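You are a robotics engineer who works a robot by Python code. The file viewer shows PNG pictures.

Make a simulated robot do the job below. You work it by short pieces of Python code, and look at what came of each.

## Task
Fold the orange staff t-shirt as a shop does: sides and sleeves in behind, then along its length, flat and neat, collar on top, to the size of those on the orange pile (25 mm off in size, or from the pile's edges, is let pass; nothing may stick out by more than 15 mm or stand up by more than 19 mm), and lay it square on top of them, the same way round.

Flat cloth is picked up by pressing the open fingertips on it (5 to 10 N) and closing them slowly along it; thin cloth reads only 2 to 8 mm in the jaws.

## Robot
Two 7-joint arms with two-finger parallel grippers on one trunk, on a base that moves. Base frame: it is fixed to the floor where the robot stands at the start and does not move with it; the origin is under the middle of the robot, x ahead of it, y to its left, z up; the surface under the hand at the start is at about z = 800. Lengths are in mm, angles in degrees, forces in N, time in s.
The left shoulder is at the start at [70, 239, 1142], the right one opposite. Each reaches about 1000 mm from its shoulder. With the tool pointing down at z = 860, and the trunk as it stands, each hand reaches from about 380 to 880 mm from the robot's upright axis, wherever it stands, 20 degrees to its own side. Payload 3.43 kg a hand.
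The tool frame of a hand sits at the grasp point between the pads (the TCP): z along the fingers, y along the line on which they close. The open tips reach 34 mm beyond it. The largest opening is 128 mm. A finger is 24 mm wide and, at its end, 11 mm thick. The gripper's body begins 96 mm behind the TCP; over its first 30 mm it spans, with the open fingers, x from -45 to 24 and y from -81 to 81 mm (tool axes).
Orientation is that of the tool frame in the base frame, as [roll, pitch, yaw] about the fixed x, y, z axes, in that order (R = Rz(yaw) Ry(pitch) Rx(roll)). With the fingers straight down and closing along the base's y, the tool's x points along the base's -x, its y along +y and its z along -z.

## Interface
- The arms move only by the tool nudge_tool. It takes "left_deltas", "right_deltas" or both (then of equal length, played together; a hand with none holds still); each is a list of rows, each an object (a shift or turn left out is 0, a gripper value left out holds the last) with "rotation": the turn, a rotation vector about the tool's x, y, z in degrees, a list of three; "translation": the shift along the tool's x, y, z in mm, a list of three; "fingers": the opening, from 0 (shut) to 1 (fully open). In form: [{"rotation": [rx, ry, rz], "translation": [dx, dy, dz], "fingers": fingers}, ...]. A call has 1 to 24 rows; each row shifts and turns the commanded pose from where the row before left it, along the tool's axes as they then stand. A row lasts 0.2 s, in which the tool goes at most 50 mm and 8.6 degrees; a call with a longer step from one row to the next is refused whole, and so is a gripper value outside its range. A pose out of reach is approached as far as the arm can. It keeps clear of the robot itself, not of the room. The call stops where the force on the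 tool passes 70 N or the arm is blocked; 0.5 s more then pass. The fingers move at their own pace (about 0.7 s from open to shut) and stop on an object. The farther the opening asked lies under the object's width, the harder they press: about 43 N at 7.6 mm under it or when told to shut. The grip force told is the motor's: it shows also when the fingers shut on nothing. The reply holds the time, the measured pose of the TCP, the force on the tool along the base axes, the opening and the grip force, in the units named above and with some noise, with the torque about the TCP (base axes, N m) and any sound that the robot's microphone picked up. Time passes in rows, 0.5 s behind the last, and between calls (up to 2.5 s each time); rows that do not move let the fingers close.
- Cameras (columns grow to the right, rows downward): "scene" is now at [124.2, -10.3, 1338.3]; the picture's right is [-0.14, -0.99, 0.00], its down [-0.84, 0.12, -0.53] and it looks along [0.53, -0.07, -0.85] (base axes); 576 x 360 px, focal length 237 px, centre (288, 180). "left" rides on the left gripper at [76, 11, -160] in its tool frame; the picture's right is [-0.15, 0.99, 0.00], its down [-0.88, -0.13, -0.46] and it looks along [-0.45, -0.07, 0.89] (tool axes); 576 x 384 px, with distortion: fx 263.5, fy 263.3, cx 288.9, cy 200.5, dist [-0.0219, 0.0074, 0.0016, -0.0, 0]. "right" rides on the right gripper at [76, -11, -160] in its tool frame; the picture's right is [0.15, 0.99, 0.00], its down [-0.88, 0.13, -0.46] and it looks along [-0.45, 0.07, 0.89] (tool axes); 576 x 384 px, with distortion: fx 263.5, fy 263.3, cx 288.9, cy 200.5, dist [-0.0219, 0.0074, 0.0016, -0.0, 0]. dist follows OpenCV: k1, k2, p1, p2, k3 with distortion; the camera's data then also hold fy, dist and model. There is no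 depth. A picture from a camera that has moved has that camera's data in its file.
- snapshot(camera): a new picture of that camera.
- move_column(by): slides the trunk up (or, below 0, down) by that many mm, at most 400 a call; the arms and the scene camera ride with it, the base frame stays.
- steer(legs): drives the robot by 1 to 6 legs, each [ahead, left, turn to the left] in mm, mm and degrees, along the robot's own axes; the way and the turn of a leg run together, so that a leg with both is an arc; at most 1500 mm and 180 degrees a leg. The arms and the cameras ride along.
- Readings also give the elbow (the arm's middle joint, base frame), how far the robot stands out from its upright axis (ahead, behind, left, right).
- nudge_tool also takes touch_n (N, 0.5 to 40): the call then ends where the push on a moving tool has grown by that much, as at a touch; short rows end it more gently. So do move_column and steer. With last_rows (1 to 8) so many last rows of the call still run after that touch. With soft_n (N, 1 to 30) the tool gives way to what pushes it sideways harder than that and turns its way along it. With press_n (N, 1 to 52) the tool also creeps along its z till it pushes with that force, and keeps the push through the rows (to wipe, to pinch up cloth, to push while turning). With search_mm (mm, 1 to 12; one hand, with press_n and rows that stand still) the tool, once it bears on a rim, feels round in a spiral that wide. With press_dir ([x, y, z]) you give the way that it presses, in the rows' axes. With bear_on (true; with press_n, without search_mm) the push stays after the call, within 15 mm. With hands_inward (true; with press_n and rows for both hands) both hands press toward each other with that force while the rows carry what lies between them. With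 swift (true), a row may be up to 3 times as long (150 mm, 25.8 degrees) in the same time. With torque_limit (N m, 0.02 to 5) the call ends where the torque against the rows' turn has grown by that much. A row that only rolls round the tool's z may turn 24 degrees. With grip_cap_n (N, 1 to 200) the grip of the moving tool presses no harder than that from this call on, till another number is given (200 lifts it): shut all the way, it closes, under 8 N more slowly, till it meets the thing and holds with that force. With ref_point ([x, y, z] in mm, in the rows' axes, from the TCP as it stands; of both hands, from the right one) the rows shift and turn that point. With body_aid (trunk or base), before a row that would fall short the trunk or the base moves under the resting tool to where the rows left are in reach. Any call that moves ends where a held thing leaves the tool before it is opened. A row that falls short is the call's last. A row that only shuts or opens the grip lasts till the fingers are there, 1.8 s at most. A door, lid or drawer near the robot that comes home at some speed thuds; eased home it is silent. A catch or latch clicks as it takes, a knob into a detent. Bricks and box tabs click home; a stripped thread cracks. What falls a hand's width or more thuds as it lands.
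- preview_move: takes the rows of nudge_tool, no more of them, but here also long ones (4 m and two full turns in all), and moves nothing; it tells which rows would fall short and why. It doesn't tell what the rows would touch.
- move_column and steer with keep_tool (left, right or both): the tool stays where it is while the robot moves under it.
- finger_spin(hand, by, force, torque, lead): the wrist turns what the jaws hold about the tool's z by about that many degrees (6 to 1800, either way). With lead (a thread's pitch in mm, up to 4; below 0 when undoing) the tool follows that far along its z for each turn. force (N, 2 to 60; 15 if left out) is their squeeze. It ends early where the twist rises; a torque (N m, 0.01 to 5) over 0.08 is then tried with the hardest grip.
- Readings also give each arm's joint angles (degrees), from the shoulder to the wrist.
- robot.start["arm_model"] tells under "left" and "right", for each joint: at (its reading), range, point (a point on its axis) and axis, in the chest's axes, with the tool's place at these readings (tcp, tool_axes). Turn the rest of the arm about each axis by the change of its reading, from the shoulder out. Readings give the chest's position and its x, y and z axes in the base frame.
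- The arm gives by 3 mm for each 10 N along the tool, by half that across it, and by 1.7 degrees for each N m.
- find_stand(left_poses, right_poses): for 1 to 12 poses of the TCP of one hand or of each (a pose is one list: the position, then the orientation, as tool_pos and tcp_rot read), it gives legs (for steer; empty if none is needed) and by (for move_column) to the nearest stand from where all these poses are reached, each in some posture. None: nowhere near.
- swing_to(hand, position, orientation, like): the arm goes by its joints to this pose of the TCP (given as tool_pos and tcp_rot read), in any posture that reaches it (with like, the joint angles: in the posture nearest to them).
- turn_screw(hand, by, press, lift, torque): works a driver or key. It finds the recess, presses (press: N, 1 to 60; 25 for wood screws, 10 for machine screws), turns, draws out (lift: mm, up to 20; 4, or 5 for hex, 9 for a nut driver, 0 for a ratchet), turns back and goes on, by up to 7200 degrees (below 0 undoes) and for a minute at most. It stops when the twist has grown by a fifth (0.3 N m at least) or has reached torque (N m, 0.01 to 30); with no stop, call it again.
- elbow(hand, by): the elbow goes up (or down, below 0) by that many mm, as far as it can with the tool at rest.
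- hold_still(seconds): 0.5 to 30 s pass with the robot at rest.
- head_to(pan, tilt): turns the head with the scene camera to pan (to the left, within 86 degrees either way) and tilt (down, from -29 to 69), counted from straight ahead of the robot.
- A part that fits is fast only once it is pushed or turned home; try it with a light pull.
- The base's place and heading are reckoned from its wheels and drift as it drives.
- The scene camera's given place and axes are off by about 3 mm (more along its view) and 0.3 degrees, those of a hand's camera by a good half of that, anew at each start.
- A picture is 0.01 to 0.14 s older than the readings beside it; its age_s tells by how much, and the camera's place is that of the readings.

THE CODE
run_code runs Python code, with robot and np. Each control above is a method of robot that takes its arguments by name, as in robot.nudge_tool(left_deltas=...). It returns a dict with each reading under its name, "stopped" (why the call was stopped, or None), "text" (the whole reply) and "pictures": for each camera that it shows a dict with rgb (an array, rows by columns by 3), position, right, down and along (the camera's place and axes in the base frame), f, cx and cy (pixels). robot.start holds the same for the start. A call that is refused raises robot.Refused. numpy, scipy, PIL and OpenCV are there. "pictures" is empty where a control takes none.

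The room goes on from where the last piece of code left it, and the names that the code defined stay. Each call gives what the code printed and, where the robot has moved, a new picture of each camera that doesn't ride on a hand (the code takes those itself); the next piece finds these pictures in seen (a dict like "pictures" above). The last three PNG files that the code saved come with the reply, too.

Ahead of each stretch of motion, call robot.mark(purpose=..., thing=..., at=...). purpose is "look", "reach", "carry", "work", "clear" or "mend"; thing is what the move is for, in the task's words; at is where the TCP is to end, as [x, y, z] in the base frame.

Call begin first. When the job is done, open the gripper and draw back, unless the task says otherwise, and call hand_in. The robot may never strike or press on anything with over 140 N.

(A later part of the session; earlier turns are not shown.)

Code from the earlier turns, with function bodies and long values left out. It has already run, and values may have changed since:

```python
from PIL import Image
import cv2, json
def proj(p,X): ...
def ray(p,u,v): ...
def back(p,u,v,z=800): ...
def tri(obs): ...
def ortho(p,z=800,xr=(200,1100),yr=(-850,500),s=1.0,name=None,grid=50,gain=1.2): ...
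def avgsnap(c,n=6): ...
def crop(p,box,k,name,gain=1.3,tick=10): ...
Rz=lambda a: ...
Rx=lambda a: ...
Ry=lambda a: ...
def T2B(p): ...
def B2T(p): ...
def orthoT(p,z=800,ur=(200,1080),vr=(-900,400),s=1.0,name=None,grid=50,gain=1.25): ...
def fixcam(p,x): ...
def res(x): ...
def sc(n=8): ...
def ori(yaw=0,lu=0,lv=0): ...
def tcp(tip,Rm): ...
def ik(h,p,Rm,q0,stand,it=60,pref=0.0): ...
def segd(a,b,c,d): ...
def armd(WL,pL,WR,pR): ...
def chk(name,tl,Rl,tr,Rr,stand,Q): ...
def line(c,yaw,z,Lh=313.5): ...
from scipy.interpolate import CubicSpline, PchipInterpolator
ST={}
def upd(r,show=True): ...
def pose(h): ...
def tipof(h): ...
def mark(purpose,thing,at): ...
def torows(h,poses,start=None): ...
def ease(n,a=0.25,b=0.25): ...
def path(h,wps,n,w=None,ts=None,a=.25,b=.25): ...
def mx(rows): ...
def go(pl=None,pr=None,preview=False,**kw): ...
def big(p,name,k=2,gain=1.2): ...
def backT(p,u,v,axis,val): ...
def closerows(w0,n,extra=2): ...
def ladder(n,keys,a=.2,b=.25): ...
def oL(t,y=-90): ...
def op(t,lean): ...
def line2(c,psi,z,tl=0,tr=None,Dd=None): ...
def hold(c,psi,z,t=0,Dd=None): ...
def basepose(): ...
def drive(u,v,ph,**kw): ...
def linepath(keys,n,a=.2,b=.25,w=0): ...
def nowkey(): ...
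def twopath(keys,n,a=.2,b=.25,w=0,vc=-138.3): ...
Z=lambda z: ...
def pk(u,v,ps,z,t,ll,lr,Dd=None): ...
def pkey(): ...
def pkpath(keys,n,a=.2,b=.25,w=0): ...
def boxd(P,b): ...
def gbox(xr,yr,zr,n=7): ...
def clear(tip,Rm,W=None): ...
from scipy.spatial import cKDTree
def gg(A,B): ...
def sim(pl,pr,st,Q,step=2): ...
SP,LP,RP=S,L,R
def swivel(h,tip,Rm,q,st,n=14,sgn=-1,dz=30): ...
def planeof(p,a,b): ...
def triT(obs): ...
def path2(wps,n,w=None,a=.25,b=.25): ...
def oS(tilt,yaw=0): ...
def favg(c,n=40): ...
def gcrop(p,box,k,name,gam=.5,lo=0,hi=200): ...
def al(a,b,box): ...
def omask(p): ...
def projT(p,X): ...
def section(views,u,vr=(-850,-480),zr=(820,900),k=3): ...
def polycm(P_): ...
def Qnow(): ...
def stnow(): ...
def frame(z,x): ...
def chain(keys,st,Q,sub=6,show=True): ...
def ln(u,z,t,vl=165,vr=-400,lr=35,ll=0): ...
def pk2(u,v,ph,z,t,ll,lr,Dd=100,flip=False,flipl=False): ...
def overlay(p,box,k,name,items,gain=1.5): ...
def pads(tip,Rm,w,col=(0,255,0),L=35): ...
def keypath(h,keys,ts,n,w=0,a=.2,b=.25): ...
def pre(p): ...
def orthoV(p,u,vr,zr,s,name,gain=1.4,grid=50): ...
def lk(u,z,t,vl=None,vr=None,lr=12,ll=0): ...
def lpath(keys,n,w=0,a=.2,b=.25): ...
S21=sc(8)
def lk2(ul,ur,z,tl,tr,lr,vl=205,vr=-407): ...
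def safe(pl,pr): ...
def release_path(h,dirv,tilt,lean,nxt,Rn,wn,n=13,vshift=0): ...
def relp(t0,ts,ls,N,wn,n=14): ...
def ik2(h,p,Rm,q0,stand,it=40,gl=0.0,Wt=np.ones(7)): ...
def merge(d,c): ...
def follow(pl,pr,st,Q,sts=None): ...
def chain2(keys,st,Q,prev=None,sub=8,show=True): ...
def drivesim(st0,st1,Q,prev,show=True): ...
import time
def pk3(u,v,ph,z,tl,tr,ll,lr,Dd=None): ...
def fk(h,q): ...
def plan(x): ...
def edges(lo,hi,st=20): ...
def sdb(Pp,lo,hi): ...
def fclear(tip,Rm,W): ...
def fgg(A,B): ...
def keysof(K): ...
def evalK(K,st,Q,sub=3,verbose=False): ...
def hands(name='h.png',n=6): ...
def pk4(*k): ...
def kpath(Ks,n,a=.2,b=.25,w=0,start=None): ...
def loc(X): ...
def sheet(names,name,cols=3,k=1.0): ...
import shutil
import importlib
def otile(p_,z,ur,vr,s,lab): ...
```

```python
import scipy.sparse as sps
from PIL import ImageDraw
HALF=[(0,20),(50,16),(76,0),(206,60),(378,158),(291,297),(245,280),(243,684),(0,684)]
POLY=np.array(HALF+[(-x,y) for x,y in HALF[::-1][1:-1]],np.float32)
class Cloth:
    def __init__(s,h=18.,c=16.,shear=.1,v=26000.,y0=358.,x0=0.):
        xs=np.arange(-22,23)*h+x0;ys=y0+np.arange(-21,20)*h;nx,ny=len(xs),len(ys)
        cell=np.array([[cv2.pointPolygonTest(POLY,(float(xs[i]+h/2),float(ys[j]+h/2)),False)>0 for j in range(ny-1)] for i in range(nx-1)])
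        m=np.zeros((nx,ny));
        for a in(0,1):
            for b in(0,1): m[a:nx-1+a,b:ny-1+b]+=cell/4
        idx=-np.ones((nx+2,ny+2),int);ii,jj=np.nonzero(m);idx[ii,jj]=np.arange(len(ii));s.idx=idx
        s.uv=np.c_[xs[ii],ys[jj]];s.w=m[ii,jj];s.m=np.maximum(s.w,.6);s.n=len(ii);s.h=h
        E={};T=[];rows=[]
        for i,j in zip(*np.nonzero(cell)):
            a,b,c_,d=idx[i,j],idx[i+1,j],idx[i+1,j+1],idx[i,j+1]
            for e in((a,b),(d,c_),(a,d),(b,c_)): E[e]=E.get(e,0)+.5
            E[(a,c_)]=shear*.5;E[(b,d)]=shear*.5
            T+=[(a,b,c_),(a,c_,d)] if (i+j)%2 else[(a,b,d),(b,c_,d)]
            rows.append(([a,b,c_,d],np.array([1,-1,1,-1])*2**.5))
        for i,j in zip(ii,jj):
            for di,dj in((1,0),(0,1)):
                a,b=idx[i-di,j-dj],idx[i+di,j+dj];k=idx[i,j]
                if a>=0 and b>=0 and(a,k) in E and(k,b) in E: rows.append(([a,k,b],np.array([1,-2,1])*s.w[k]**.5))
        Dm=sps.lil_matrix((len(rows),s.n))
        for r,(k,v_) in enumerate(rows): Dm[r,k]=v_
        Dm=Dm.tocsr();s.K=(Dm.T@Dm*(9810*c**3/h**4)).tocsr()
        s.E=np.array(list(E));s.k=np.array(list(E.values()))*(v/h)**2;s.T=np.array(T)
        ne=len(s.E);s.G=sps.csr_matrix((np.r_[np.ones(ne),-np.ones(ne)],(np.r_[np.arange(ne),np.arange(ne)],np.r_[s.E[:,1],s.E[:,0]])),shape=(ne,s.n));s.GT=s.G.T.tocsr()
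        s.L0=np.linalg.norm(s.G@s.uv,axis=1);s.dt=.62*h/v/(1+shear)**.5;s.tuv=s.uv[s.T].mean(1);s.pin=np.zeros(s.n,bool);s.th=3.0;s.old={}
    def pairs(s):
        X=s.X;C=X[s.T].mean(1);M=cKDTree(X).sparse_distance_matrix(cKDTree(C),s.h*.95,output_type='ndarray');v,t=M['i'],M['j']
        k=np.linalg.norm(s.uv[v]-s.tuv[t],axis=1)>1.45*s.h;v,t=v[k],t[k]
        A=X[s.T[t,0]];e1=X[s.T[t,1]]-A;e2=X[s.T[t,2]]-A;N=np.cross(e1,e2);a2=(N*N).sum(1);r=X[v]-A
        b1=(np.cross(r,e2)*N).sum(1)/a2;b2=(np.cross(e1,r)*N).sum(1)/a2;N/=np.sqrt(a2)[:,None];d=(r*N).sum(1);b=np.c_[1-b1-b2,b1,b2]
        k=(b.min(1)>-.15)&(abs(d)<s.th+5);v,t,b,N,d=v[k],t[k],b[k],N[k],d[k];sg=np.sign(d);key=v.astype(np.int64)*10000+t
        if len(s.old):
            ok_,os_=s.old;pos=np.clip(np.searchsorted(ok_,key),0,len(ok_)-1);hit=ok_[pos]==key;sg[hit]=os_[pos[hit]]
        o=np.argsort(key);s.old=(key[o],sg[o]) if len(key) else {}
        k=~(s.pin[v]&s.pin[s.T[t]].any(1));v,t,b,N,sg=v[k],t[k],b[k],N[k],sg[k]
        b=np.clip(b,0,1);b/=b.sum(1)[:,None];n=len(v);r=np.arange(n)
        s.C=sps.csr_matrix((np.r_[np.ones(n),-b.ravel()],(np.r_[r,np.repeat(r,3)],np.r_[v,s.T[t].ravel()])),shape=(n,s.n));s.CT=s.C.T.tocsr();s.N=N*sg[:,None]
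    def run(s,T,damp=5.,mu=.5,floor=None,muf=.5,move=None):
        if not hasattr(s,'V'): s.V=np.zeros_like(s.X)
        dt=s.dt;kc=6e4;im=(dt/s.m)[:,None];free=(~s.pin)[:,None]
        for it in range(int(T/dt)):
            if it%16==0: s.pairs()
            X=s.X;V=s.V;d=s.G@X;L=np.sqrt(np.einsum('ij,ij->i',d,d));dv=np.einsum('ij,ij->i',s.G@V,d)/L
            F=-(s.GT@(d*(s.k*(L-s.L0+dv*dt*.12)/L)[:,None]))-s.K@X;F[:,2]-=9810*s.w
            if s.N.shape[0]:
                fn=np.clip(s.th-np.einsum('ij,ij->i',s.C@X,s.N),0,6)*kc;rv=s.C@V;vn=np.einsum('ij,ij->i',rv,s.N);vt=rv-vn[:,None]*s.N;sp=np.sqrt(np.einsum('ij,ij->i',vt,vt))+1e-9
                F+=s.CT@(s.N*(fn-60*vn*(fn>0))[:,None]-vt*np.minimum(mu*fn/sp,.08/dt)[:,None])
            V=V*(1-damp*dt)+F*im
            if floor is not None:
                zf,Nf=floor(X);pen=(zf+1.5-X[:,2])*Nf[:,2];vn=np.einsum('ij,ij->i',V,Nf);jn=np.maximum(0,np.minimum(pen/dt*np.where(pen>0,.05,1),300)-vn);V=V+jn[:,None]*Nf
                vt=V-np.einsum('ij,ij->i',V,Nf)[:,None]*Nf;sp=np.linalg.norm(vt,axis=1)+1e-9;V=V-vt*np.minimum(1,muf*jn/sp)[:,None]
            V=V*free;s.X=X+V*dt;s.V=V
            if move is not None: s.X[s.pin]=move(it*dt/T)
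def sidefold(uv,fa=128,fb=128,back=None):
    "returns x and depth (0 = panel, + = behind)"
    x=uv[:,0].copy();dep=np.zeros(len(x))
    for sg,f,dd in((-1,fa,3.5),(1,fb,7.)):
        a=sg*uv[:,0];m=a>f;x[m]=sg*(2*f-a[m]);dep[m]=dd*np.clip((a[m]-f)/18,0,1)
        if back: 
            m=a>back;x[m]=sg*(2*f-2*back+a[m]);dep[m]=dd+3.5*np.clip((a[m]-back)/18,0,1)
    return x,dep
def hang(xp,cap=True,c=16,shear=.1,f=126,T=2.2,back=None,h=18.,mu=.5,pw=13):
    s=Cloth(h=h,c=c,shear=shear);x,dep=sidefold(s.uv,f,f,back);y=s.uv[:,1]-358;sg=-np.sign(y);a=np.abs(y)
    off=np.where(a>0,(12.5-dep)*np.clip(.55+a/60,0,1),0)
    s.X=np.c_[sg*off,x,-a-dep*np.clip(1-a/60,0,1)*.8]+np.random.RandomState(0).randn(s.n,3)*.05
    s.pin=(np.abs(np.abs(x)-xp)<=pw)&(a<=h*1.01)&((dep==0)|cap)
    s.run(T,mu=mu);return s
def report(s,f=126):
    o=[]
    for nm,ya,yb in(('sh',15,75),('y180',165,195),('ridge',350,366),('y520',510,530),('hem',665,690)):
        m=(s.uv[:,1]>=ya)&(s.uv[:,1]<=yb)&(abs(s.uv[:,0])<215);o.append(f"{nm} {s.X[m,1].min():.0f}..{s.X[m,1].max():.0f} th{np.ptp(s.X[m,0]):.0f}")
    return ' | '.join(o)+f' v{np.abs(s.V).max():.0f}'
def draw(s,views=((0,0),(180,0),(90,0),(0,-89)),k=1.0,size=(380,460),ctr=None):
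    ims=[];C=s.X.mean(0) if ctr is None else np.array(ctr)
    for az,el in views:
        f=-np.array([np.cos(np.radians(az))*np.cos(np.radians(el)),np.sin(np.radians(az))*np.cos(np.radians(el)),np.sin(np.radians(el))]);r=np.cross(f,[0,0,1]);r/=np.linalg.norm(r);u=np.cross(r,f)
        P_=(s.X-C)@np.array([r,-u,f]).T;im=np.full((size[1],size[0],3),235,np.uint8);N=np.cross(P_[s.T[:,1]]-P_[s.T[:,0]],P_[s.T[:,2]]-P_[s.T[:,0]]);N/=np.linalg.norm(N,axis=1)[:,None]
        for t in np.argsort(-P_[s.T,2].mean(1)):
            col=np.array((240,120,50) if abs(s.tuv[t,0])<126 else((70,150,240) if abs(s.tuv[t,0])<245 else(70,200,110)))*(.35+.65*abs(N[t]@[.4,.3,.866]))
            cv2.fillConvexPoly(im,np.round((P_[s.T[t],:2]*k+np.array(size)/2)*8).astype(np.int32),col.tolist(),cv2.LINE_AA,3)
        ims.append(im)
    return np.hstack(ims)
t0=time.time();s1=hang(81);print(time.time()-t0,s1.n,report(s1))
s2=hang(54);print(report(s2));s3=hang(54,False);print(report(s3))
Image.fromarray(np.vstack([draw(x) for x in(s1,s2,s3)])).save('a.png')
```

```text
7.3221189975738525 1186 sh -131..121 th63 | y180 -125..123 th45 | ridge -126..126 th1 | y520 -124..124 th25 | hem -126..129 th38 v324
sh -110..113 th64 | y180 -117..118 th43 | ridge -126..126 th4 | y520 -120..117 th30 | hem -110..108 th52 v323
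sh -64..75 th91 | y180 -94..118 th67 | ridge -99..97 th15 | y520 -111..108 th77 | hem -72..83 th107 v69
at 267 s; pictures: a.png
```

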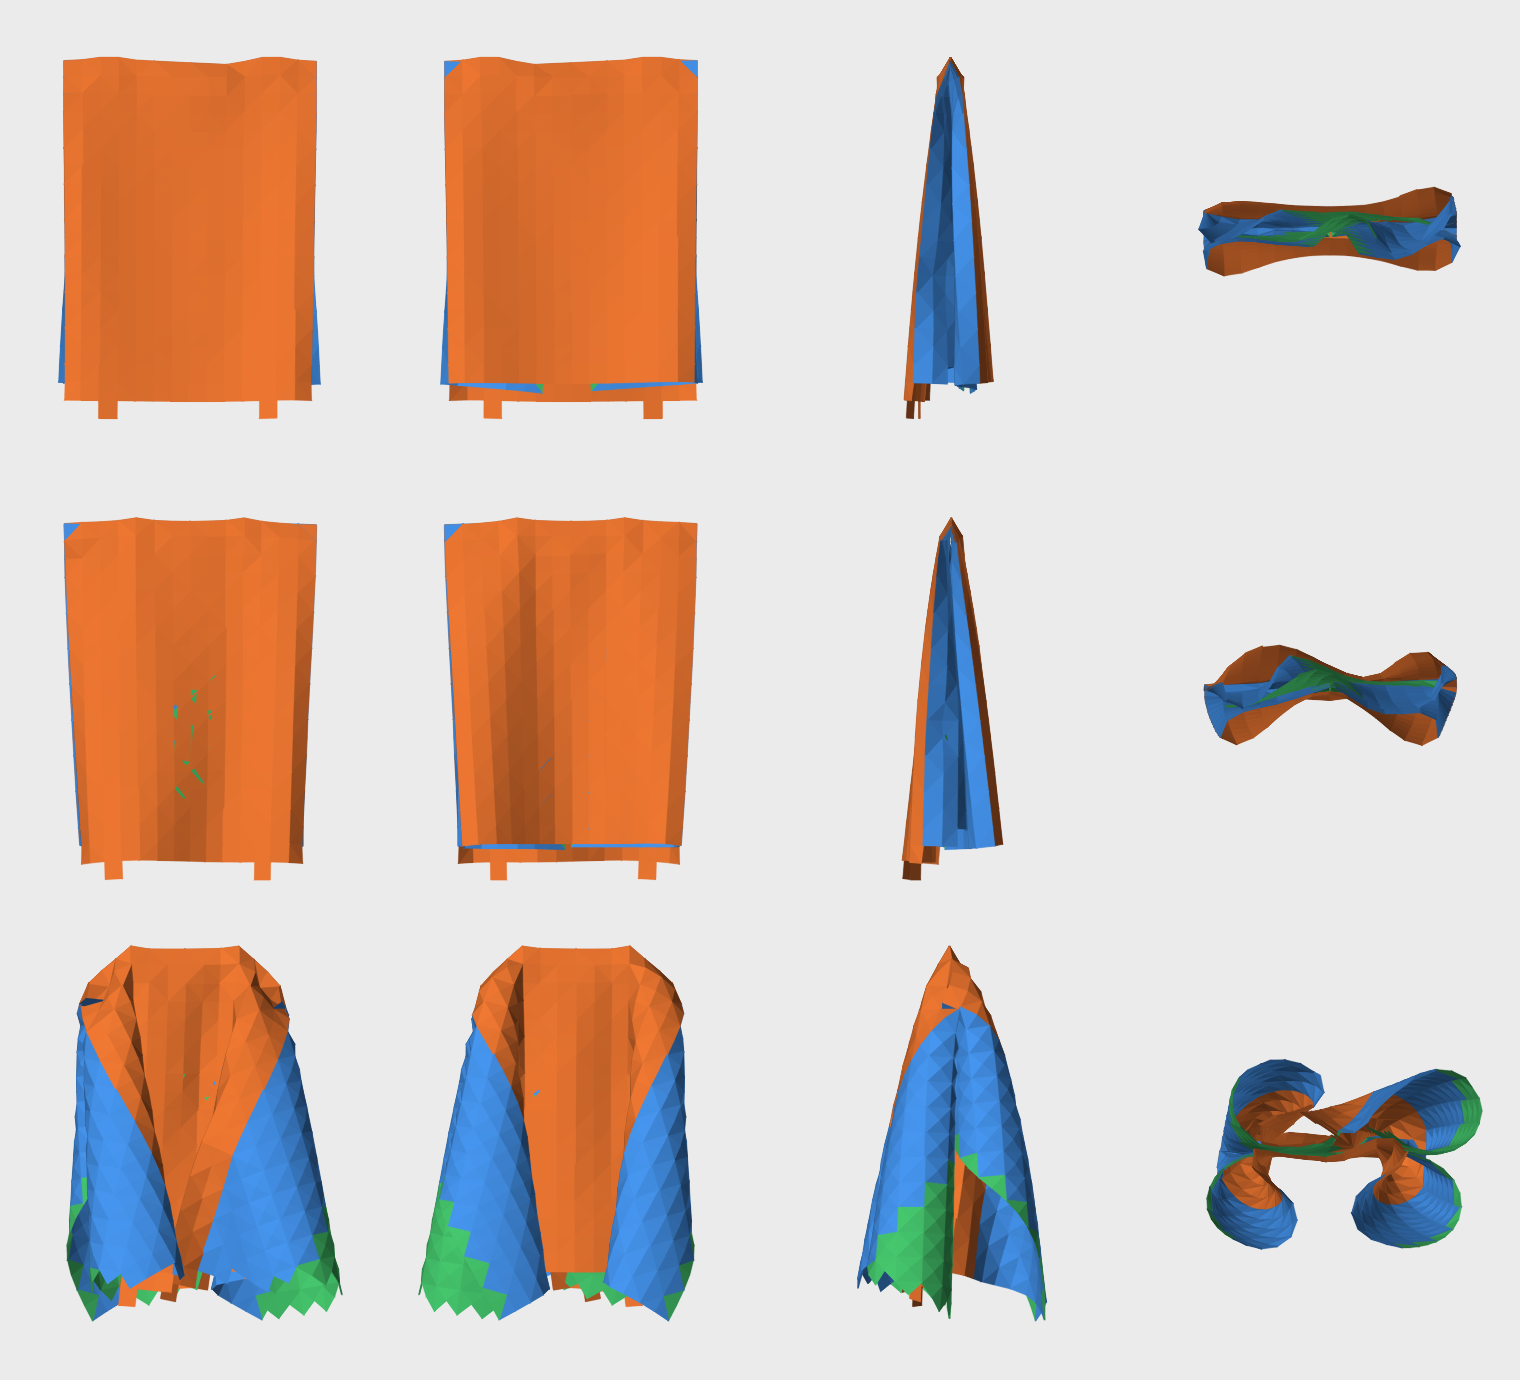

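```python
t0=time.time();RS={}
for c_,sh in((16,.01),(16,.002),(12,.01),(12,.002)):
    for xp in(81,54):
        s=hang(xp,c=c_,shear=sh,T=1.8);RS[c_,sh,xp]=s;print(c_,sh,xp,report(s))
print(time.time()-t0)
Image.fromarray(np.vstack([np.hstack([draw(RS[c_,sh,xp],((0,0),(90,0),(0,-89)),k=.75,size=(260,330)) for xp in(81,54)]) for c_,sh in((16,.01),(16,.002),(12,.01),(12,.002))])).save('a.png')
```

```text
16 0.01 81 sh -135..103 th90 | y180 -126..112 th56 | ridge -125..125 th2 | y520 -123..123 th31 | hem -122..132 th62 v389
16 0.01 54 sh -108..99 th56 | y180 -118..110 th44 | ridge -124..123 th6 | y520 -116..118 th28 | hem -97..106 th46 v356
16 0.002 81 sh -131..119 th56 | y180 -122..123 th45 | ridge -123..125 th3 | y520 -120..122 th34 | hem -119..114 th68 v245
16 0.002 54 sh -93..81 th63 | y180 -105..102 th40 | ridge -113..108 th6 | y520 -107..109 th31 | hem -69..91 th77 v317
12 0.01 81 sh -126..110 th72 | y180 -125..120 th35 | ridge -125..125 th3 | y520 -124..123 th34 | hem -116..118 th66 v376
12 0.01 54 sh -82..81 th76 | y180 -99..103 th55 | ridge -115..108 th55 | y520 -114..93 th52 | hem -93..79 th64 v354
12 0.002 81 sh -121..120 th38 | y180 -124..119 th40 | ridge -122..123 th2 | y520 -120..120 th30 | hem -104..111 th78 v76
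12 0.002 54 sh -84..73 th58 | y180 -92..88 th42 | ridge -104..93 th25 | y520 -103..100 th39 | hem -55..63 th82 v250
37.92898225784302
at 267 s; pictures: a.png
```

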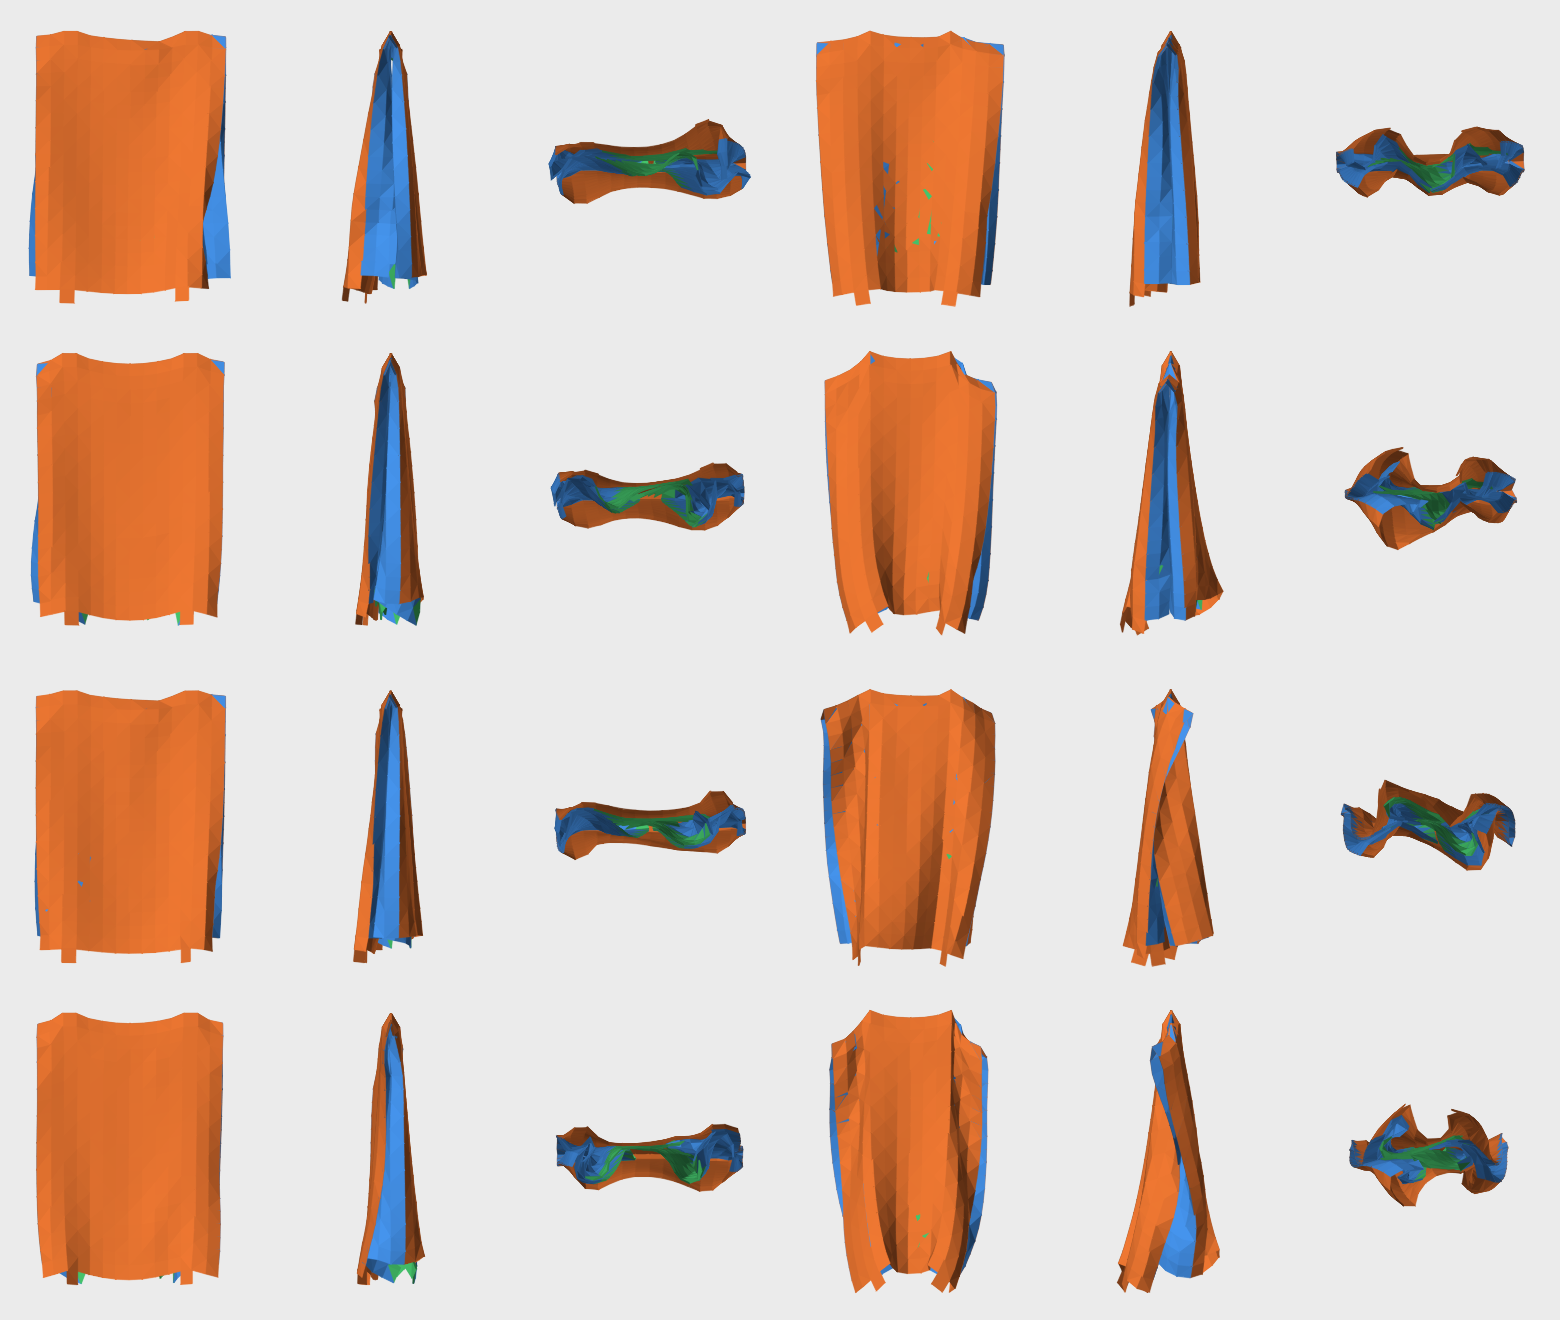

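```python
def roty(t): t=np.radians(t);return np.array([[np.cos(t),0,np.sin(t)],[0,1,0],[-np.sin(t),0,np.cos(t)]])
def lay(s,zf=-366.,T=2.4,t0=80,mu=.5,muf=.6):
    P0_=s.X[s.pin].copy();tip=np.array([0,0,-18.]);fl=lambda X:(zf,np.tile([0,0,1.],(len(X),1)))
    sm=lambda f:f*f*(3-2*f)
    def pose_(t,d): return (P0_-tip)@roty(-t).T+tip+d
    s.run(.7,mu=mu,move=lambda f:pose_(t0*sm(f),0));s.run(.3,mu=mu);s.Xh=s.X.copy()
    s.run(T,mu=mu,floor=fl,muf=muf,move=lambda f:pose_(t0+(30-t0)*sm(f),np.array([-318,0,zf+40])*sm(f)))
    s.pin[:]=False;s.run(.6,mu=mu,floor=fl,muf=muf);s.X[:,2]-=zf;return s
def rep2(s):
    o=[]
    for nm,ya,yb in(('sh',15,85),('y180',165,195),('ridge',330,386),('y520',510,530),('hem',660,690)):
        m=(s.uv[:,1]>=ya)&(s.uv[:,1]<=yb)&(abs(s.uv[:,0])<215);o.append(f"{nm} {s.X[m,1].min():.0f}..{s.X[m,1].max():.0f} z{s.X[m,2].max():.0f}")
    return ' | '.join(o)+f' len {np.ptp(s.X[:,0]):.0f} zmax {s.X[:,2].max():.0f} vmed {np.median(np.linalg.norm(s.V,axis=1)):.0f}'
t0=time.time();RL_={}
for c_,sh,xp in((16,.003,99),(16,.003,81),(16,.003,63),(20,.003,81)):
    s=lay(hang(xp,c=c_,shear=sh,T=1.2),);RL_[c_,sh,xp]=s;print(c_,sh,xp,rep2(s))
print(time.time()-t0)
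Image.fromarray(np.hstack([np.vstack([draw(s,((180,89),(180,-89)),k=.9,size=(350,380)).reshape(380,2,350,3).transpose(1,0,2,3).reshape(760,350,3),draw(s,((0,10),),k=.9,size=(350,150))]) for s in RL_.values()])).save('a.png')
```

```text
16 0.003 99 sh -192..193 z28 | y180 -161..161 z19 | ridge -124..124 z28 | y520 -142..143 z4 | hem -159..158 z24 len 358 zmax 34 vmed 5
16 0.003 81 sh -170..132 z26 | y180 -138..130 z33 | ridge -124..126 z27 | y520 -139..146 z17 | hem -152..146 z19 len 357 zmax 35 vmed 4
16 0.003 63 sh -140..128 z19 | y180 -127..129 z25 | ridge -123..125 z26 | y520 -116..138 z6 | hem -119..136 z5 len 371 zmax 26 vmed 4
20 0.003 81 sh -162..121 z25 | y180 -138..126 z24 | ridge -124..127 z25 | y520 -127..155 z4 | hem -113..161 z18 len 359 zmax 29 vmed 4
62.92398715019226
at 267 s; pictures: a.png
```

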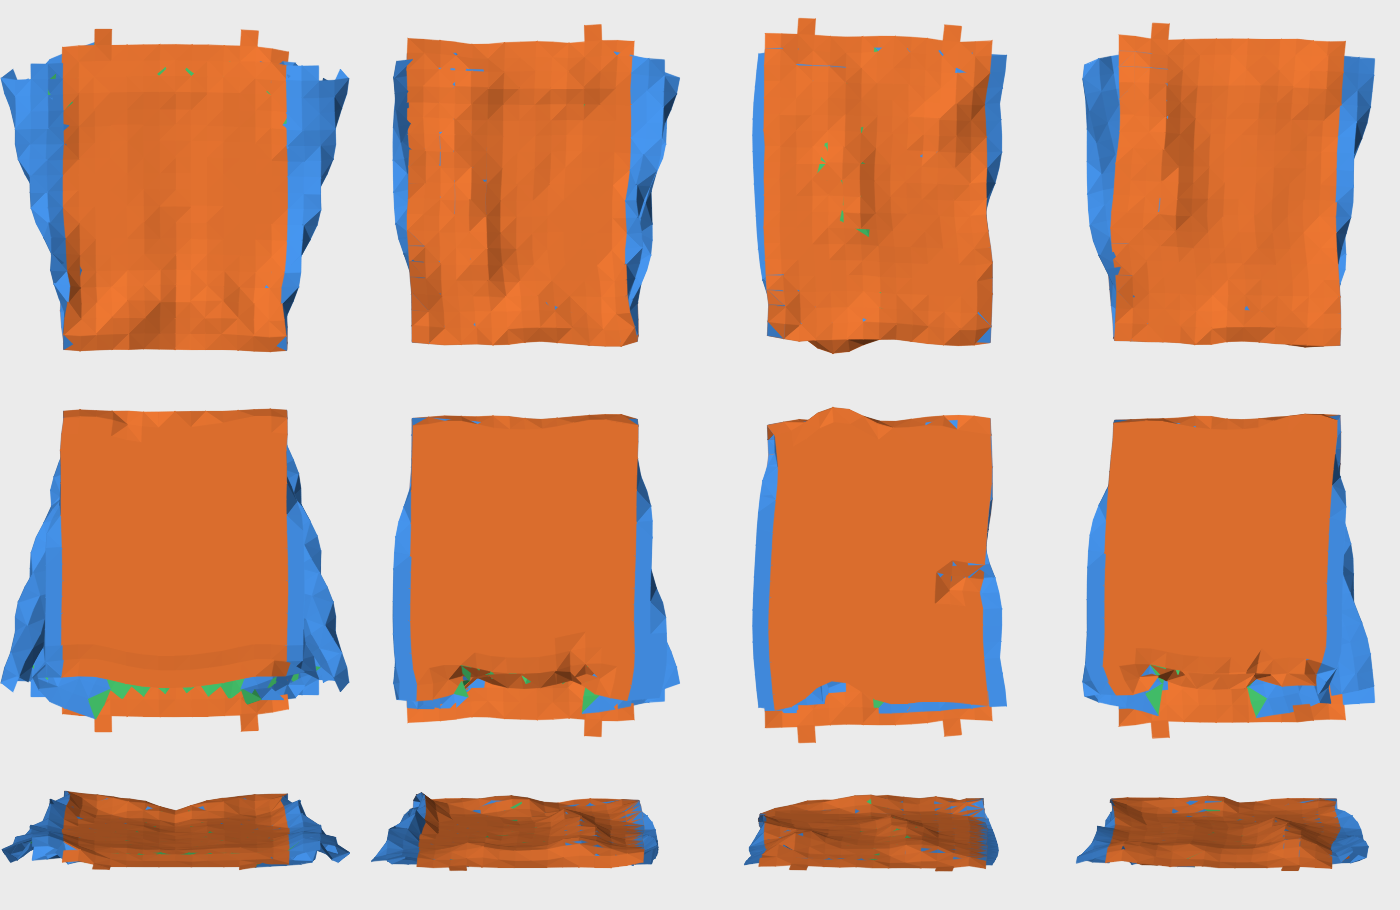

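```python
def sheet2(ss,name):
    Image.fromarray(np.hstack([np.vstack([draw(s,((180,89),),k=.9,size=(350,370)),draw(s,((180,-89),),k=.9,size=(350,370)),draw(s,((0,5),),k=.9,size=(350,100))]) for s in ss])).save(name)
t0=time.time();out=[]
for c_,sh,xp,h_ in((16,.002,54,18.),(13,.002,52,21.),(16,.0007,52,21.),(13,.003,54,18.)):
    s=hang(xp,c=c_,shear=sh,T=1.3,h=h_);print(c_,sh,xp,h_,'HANG',report(s));s=lay(s);out.append(s);print('   LAID',rep2(s))
print(time.time()-t0);sheet2(out,'a.png')
```

```text
16 0.002 54 18.0 HANG sh -93..82 th62 | y180 -104..102 th41 | ridge -113..108 th7 | y520 -107..109 th32 | hem -70..90 th72 v318
   LAID sh -123..109 z26 | y180 -129..114 z26 | ridge -129..120 z23 | y520 -117..105 z18 | hem -75..92 z19 len 368 zmax 32 vmed 3
13 0.002 52 21.0 HANG sh -95..88 th76 | y180 -111..109 th31 | ridge -115..116 th3 | y520 -103..113 th41 | hem -87..88 th57 v103
   LAID sh -126..113 z33 | y180 -145..104 z27 | ridge -126..119 z28 | y520 -115..117 z10 | hem -84..116 z19 len 341 zmax 33 vmed 4
16 0.0007 52 21.0 HANG sh -92..80 th62 | y180 -102..97 th29 | ridge -103..103 th5 | y520 -100..101 th22 | hem -83..91 th48 v130
   LAID sh -109..116 z24 | y180 -123..119 z25 | ridge -120..118 z22 | y520 -102..113 z7 | hem -82..103 z13 len 365 zmax 25 vmed 4
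13 0.003 54 18.0 HANG sh -73..81 th81 | y180 -101..99 th45 | ridge -112..94 th46 | y520 -96..113 th47 | hem -82..84 th88 v192
   LAID sh -107..88 z34 | y180 -138..100 z29 | ridge -129..118 z25 | y520 -121..97 z18 | hem -90..92 z20 len 358 zmax 35 vmed 3
44.21566557884216
at 267 s; pictures: a.png
```

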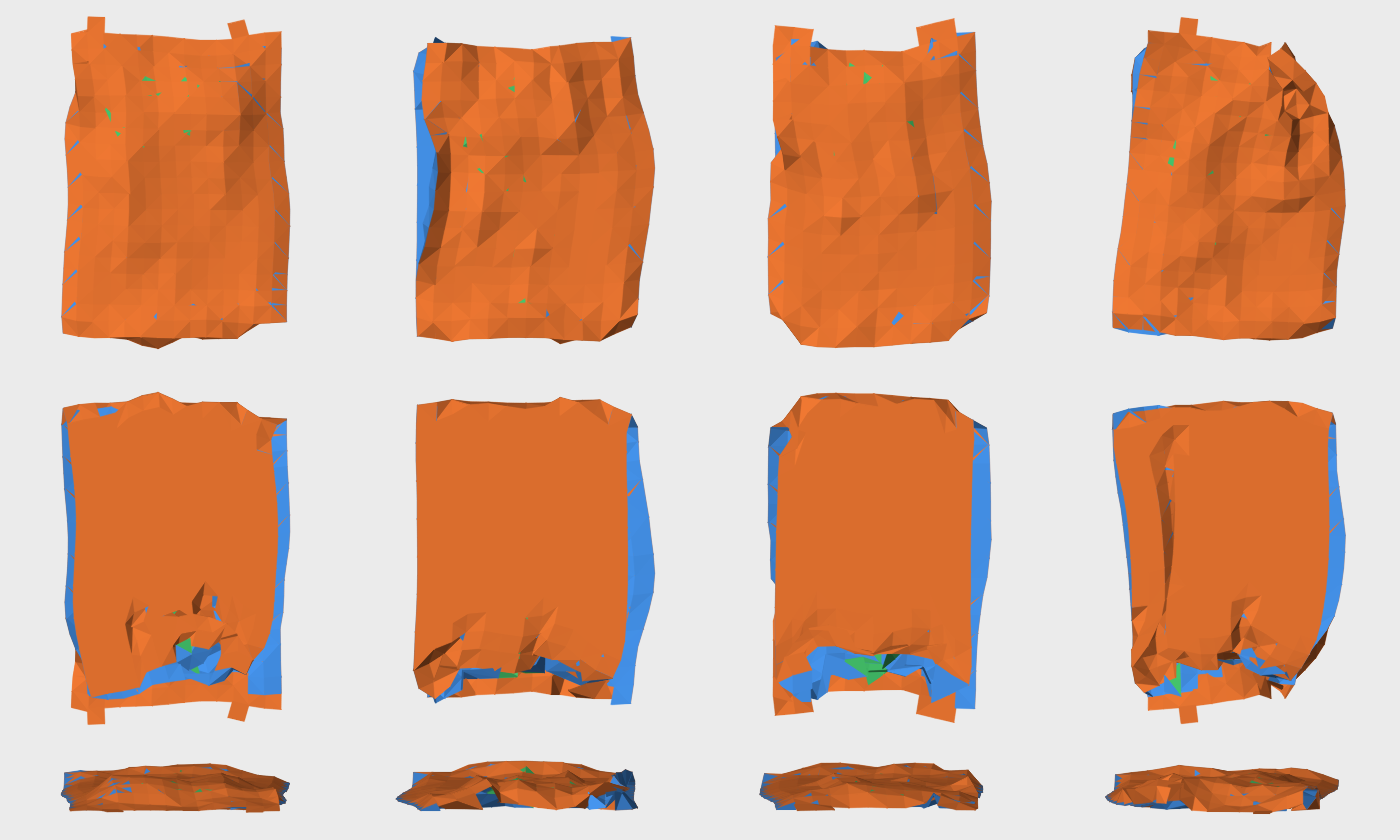

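```python
import copy
TIP=np.array([0,0,-18.]);smf=lambda f:f*f*(3-2*f)
def setgrip(s,t=0,d=np.zeros(3)): s.P0=(s.X[s.pin]-TIP-d)@roty(-t)+TIP
def runkeys(s,keys,T,zf,mu=.5,muf=.6):
    "keys: rows (dx,dz,tilt)"
    Kk=np.array(keys,float);d=np.maximum(np.linalg.norm(np.diff(Kk[:,:2],axis=0),axis=1),abs(np.diff(Kk[:,2])))+1e-3;ts=np.r_[0,np.cumsum(d)]/d.sum();tab=PchipInterpolator(ts,Kk)(smf(np.linspace(0,1,4001)))
    Nf=np.tile([0,0,1.],(s.n,1));fl=lambda X:(zf,Nf)
    def mv(f):
        x=f*4000;i=min(int(x),3999);k=tab[i]+(tab[i+1]-tab[i])*(x-i);return (s.P0-TIP)@roty(-k[2]).T+TIP+[k[0],0,k[1]]
    s.run(T,mu=mu,floor=fl,muf=muf,move=mv)
ZF=-366.
PATH_A=[(0,0,80),(-318,ZF+40,30)]
PATH_B=[(0,0,80),(-12,-32,80),(-50,-55,76),(-100,-85,68),(-200,-190,50),(-318,ZF+40,30)]
def finish(s,mu=.5,muf=.6):
    s=copy.deepcopy(s);s.pin[:]=False;Nf=np.tile([0,0,1.],(s.n,1));s.run(.5,mu=mu,floor=lambda X:(ZF,Nf),muf=muf);s.X[:,2]-=ZF;return s
def regrip(s,lo,hi,f=126):
    x,dep=sidefold(s.uv,f,f);y=s.uv[:,1]-358;a=abs(y);new=(abs(x)>=lo)&(abs(x)<=hi)&(a<=s.h*1.01)
    tgt=np.c_[-np.sign(y)*np.where(a>0,(12.5-dep)*np.clip(.55+a/60,0,1),0),x,-a-dep*np.clip(1-a/60,0,1)*.8][new]
    s.pin=new;s.P0=tgt;X0=s.X[new].copy();X1=(tgt-TIP)@roty(-30).T+TIP+[-318,0,ZF+40];Nf=np.tile([0,0,1.],(s.n,1))
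    s.run(.2,floor=lambda X:(ZF,Nf),move=lambda f_:X0+(X1-X0)*f_)
t0=time.time()
sA=hang(54,c=15,shear=.002,T=1.1);setgrip(sA);runkeys(sA,[(0,0,0),(0,0,80)],.6,ZF);runkeys(sA,PATH_B,2.2,ZF);o1=finish(sA);print('first lay',rep2(o1))
out=[o1]
for lo,hi in((50,76),(60,80)):
    s=copy.deepcopy(sA);regrip(s,lo,hi);runkeys(s,PATH_A[::-1],1.6,ZF);s.run(.7);print(lo,hi,'HANG',report(s));runkeys(s,PATH_B,2.2,ZF);o=finish(s);out.append(o);print('  LAID',rep2(o))
print(time.time()-t0);sheet2(out,'a.png')
```

```text
first lay sh -130..98 z26 | y180 -129..115 z20 | ridge -127..115 z30 | y520 -106..117 z12 | hem -76..112 z18 len 359 zmax 30 vmed 5
50 76 HANG sh -113..100 th53 | y180 -119..116 th27 | ridge -122..94 th20 | y520 -117..118 th31 | hem -102..104 th63 v64
  LAID sh -125..125 z22 | y180 -119..124 z26 | ridge -124..124 z25 | y520 -116..129 z20 | hem -101..131 z19 len 358 zmax 28 vmed 4
60 80 HANG sh -113..101 th52 | y180 -121..114 th23 | ridge -122..88 th20 | y520 -116..119 th31 | hem -87..108 th66 v69
  LAID sh -151..113 z27 | y180 -145..118 z25 | ridge -125..116 z33 | y520 -132..136 z4 | hem -116..129 z17 len 356 zmax 33 vmed 4
56.87961983680725
at 267 s; pictures: a.png
```

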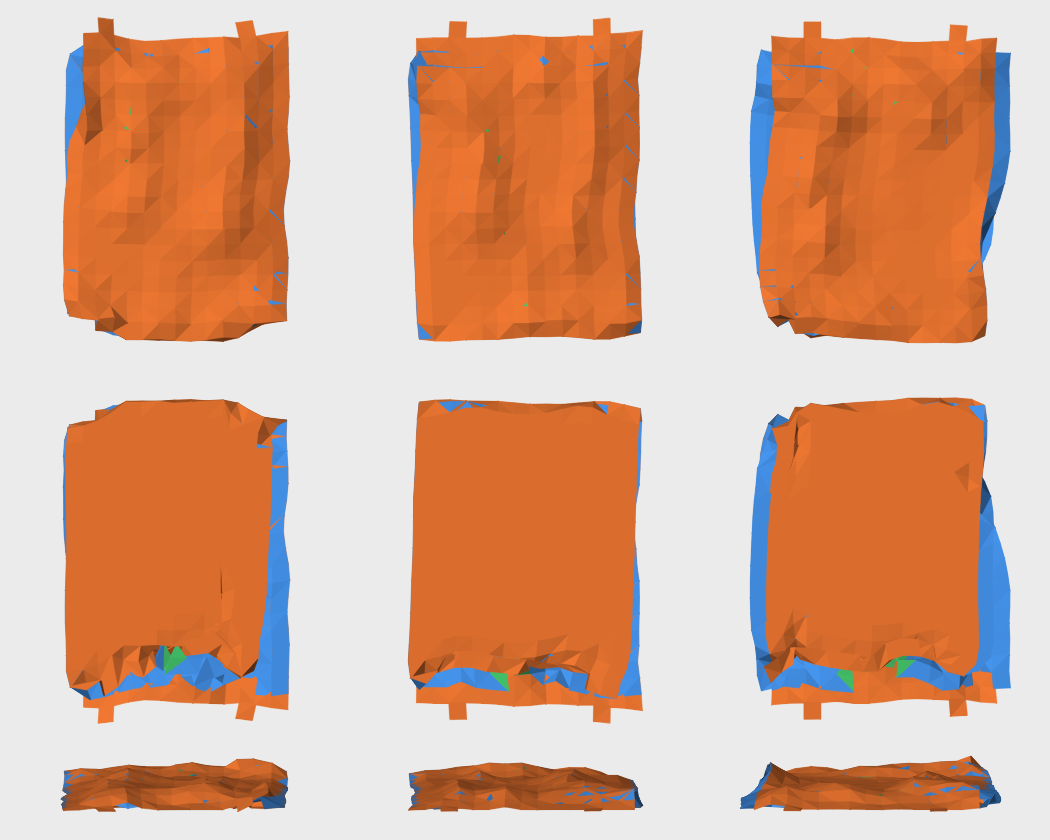

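```python
def pilefloor(X,xe=14.):
    f=np.clip((X[:,0]-xe)/24,0,1);sl=np.where((f>0)&(f<1),37/24,0);N=np.c_[sl,0*sl,np.ones(len(X))];return ZF-37*f,N/np.linalg.norm(N,axis=1)[:,None]
def runkeys2(s,keys,T,floor,mu=.5,muf=.6):
    Kk=np.array(keys,float);d=np.maximum(np.linalg.norm(np.diff(Kk[:,:2],axis=0),axis=1),abs(np.diff(Kk[:,2])))+1e-3;ts=np.r_[0,np.cumsum(d)]/d.sum();tab=PchipInterpolator(ts,Kk)(smf(np.linspace(0,1,4001)))
    def mv(f):
        x=f*4000;i=min(int(x),3999);k=tab[i]+(tab[i+1]-tab[i])*(x-i);return (s.P0-TIP)@roty(-k[2]).T+TIP+[k[0],0,k[1]]
    s.run(T,mu=mu,floor=floor,muf=muf,move=mv)
t0=time.time()
sB=copy.deepcopy(sA);regrip(sB,50,76);sB.P0[:,0]*=.4;runkeys(sB,PATH_A[::-1],1.6,ZF);sB.run(.7);print('HANG',report(sB))
for nm,m in(('hem',sB.uv[:,1]>670),('collar',sB.uv[:,1]<30)): print(nm,np.round(np.percentile(sB.X[m,0],[0,50,100])),np.round(np.percentile(sB.X[m,2],[0,50,100])))
out=[]
for nm,pth in(('A',[(0,0,80),(-314,ZF+40,30)]),('C',[(0,0,80),(0,-40,80),(-30,-56,78),(-100,-108,66),(-200,-206,50),(-314,ZF+40,30)]),('D',[(0,0,80),(25,-25,85),(28,-46,85),(-10,-64,80),(-100,-118,66),(-200,-208,50),(-314,ZF+40,30)])):
    s=copy.deepcopy(sB);runkeys2(s,pth,2.4,pilefloor);s.pin[:]=False;s.run(.5,floor=pilefloor,muf=.6);s.X[:,2]-=ZF;out.append(s);print(nm,rep2(s),'hem x',np.round(np.percentile(s.X[s.uv[:,1]>670,0],[0,50,100])),'xr',np.round([s.X[:,0].min(),s.X[:,0].max()]))
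print(time.time()-t0);sheet2(out,'a.png')
```

```text
HANG sh -117..92 th50 | y180 -123..113 th22 | ridge -122..93 th23 | y520 -115..117 th32 | hem -88..92 th66 v56
hem [-49. -30.  17.] [-348. -336. -325.]
collar [ 6. 34. 58.] [-360. -345. -335.]
A sh -132..104 z30 | y180 -127..121 z22 | ridge -126..123 z25 | y520 -114..139 z5 | hem -92..112 z18 len 361 zmax 30 vmed 3 hem x [-61. -24. -11.] xr [-338.   24.]
C sh -145..88 z30 | y180 -140..102 z25 | ridge -127..124 z25 | y520 -122..125 z17 | hem -97..110 z19 len 351 zmax 30 vmed 5 hem x [-81. -38.  -5.] xr [-329.   22.]
D sh -142..105 z31 | y180 -133..109 z26 | ridge -127..124 z24 | y520 -116..130 z11 | hem -108..136 z19 len 351 zmax 31 vmed 3 hem x [-60. -39.  -1.] xr [-328.   23.]
34.57453441619873
at 267 s; pictures: a.png
```

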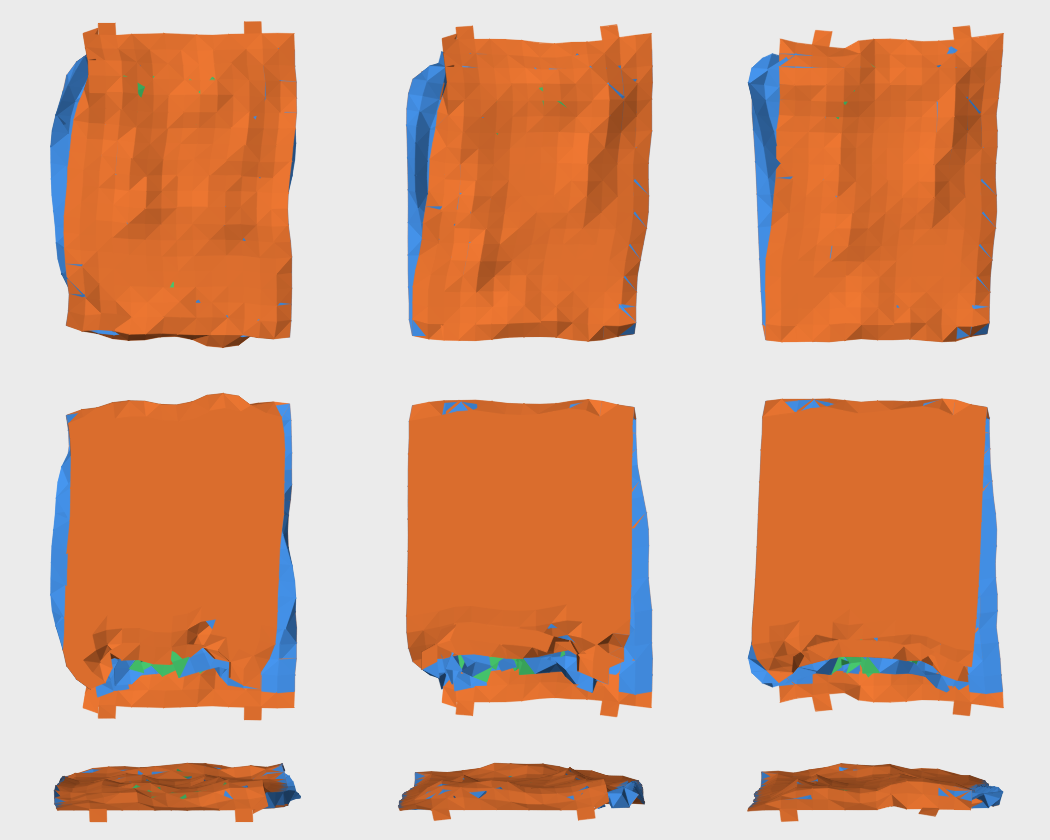

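```python
fw=Rz(-15)@[1,0,0];E0=np.array([412,-260,0.])
def onl(s_,z,tl,tr,ll=22,lr=-5,ph=-15): q=E0+fw*s_;return [q[0],q[1],ph,z,tl,tr,ll,lr]
KC=[[555,-260,-38,1176,68,52,15,-12],onl(255,1168,82,68,ph=-18),onl(308,1150,86,72)]
KLY=[onl(296,1120,84,71),onl(250,1085,76,66),onl(150,980,56,52),onl(50,870,40,40),onl(0,818,35,35)]
pl,pr=kpath(KC,16,a=.25,b=.3);Q,r=follow(pl,pr,stnow(),Qnow());print(r);print(safe(pl,pr))
pl2,pr2=kpath(KLY,22,a=.15,b=.25,start=KC[-1])
for i in range(0,22,4):
    Q,r=follow(pl2[i:i+4],pr2[i:i+4],stnow(),Q);print(r)
```

```text
{'err': 0, 'L': [92, 45, -88, 126, 7, -76, -2], 'eL': [602, 196, 1154], 'cL': {}, 'R': [109, 19, -101, 104, -147, 59, 1], 'eR': [206, -581, 1274], 'cR': {}, 'gg': 30, 'ad': 234}
max step {'left_deltas': (np.float64(21.1), np.float64(4.0)), 'right_deltas': (np.float64(27.9), np.float64(4.9))}
every row is in reach
True
{'err': 0, 'L': [89, 45, -88, 132, 10, -82, 1], 'eL': [602, 193, 1138], 'cL': {}, 'R': [107, 21, -102, 112, -148, 63, 4], 'eR': [200, -593, 1257], 'cR': {}, 'gg': 31, 'ad': 231}
{'err': 0, 'L': [86, 43, -87, 140, 22, -91, 8], 'eL': [604, 178, 1125], 'cL': {}, 'R': [106, 23, -104, 122, -143, 69, 7], 'eR': [191, -604, 1247], 'cR': {}, 'gg': 32, 'ad': 227}
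{'err': 15, 'L': [82, 40, -87, 144, 29, -96, 15], 'eL': [603, 161, 1095], 'cL': {}, 'R': [103, 24, -106, 129, -140, 73, 10], 'eR': [191, -610, 1224], 'cR': {}, 'gg': 34, 'ad': 223}
{'err': 59, 'L': [75, 37, -89, 144, 30, -99, 22], 'eL': [597, 146, 1049], 'cL': {}, 'R': [97, 23, -109, 135, -140, 76, 15], 'eR': [197, -613, 1187], 'cR': {}, 'gg': 35, 'ad': 215}
{'err': 86, 'L': [67, 35, -93, 144, 25, -101, 27], 'eL': [583, 133, 1000], 'cL': {}, 'R': [92, 23, -113, 139, -143, 79, 19], 'eR': [201, -612, 1146], 'cR': {}, 'gg': 36, 'ad': 211}
{'err': 90, 'L': [66, 34, -94, 144, 24, -102, 28], 'eL': [579, 131, 989], 'cL': {}, 'R': [91, 23, -113, 140, -143, 80, 19], 'eR': [202, -611, 1136], 'cR': {}, 'gg': 36, 'ad': 210}
at 267 s; pictures: scene
```

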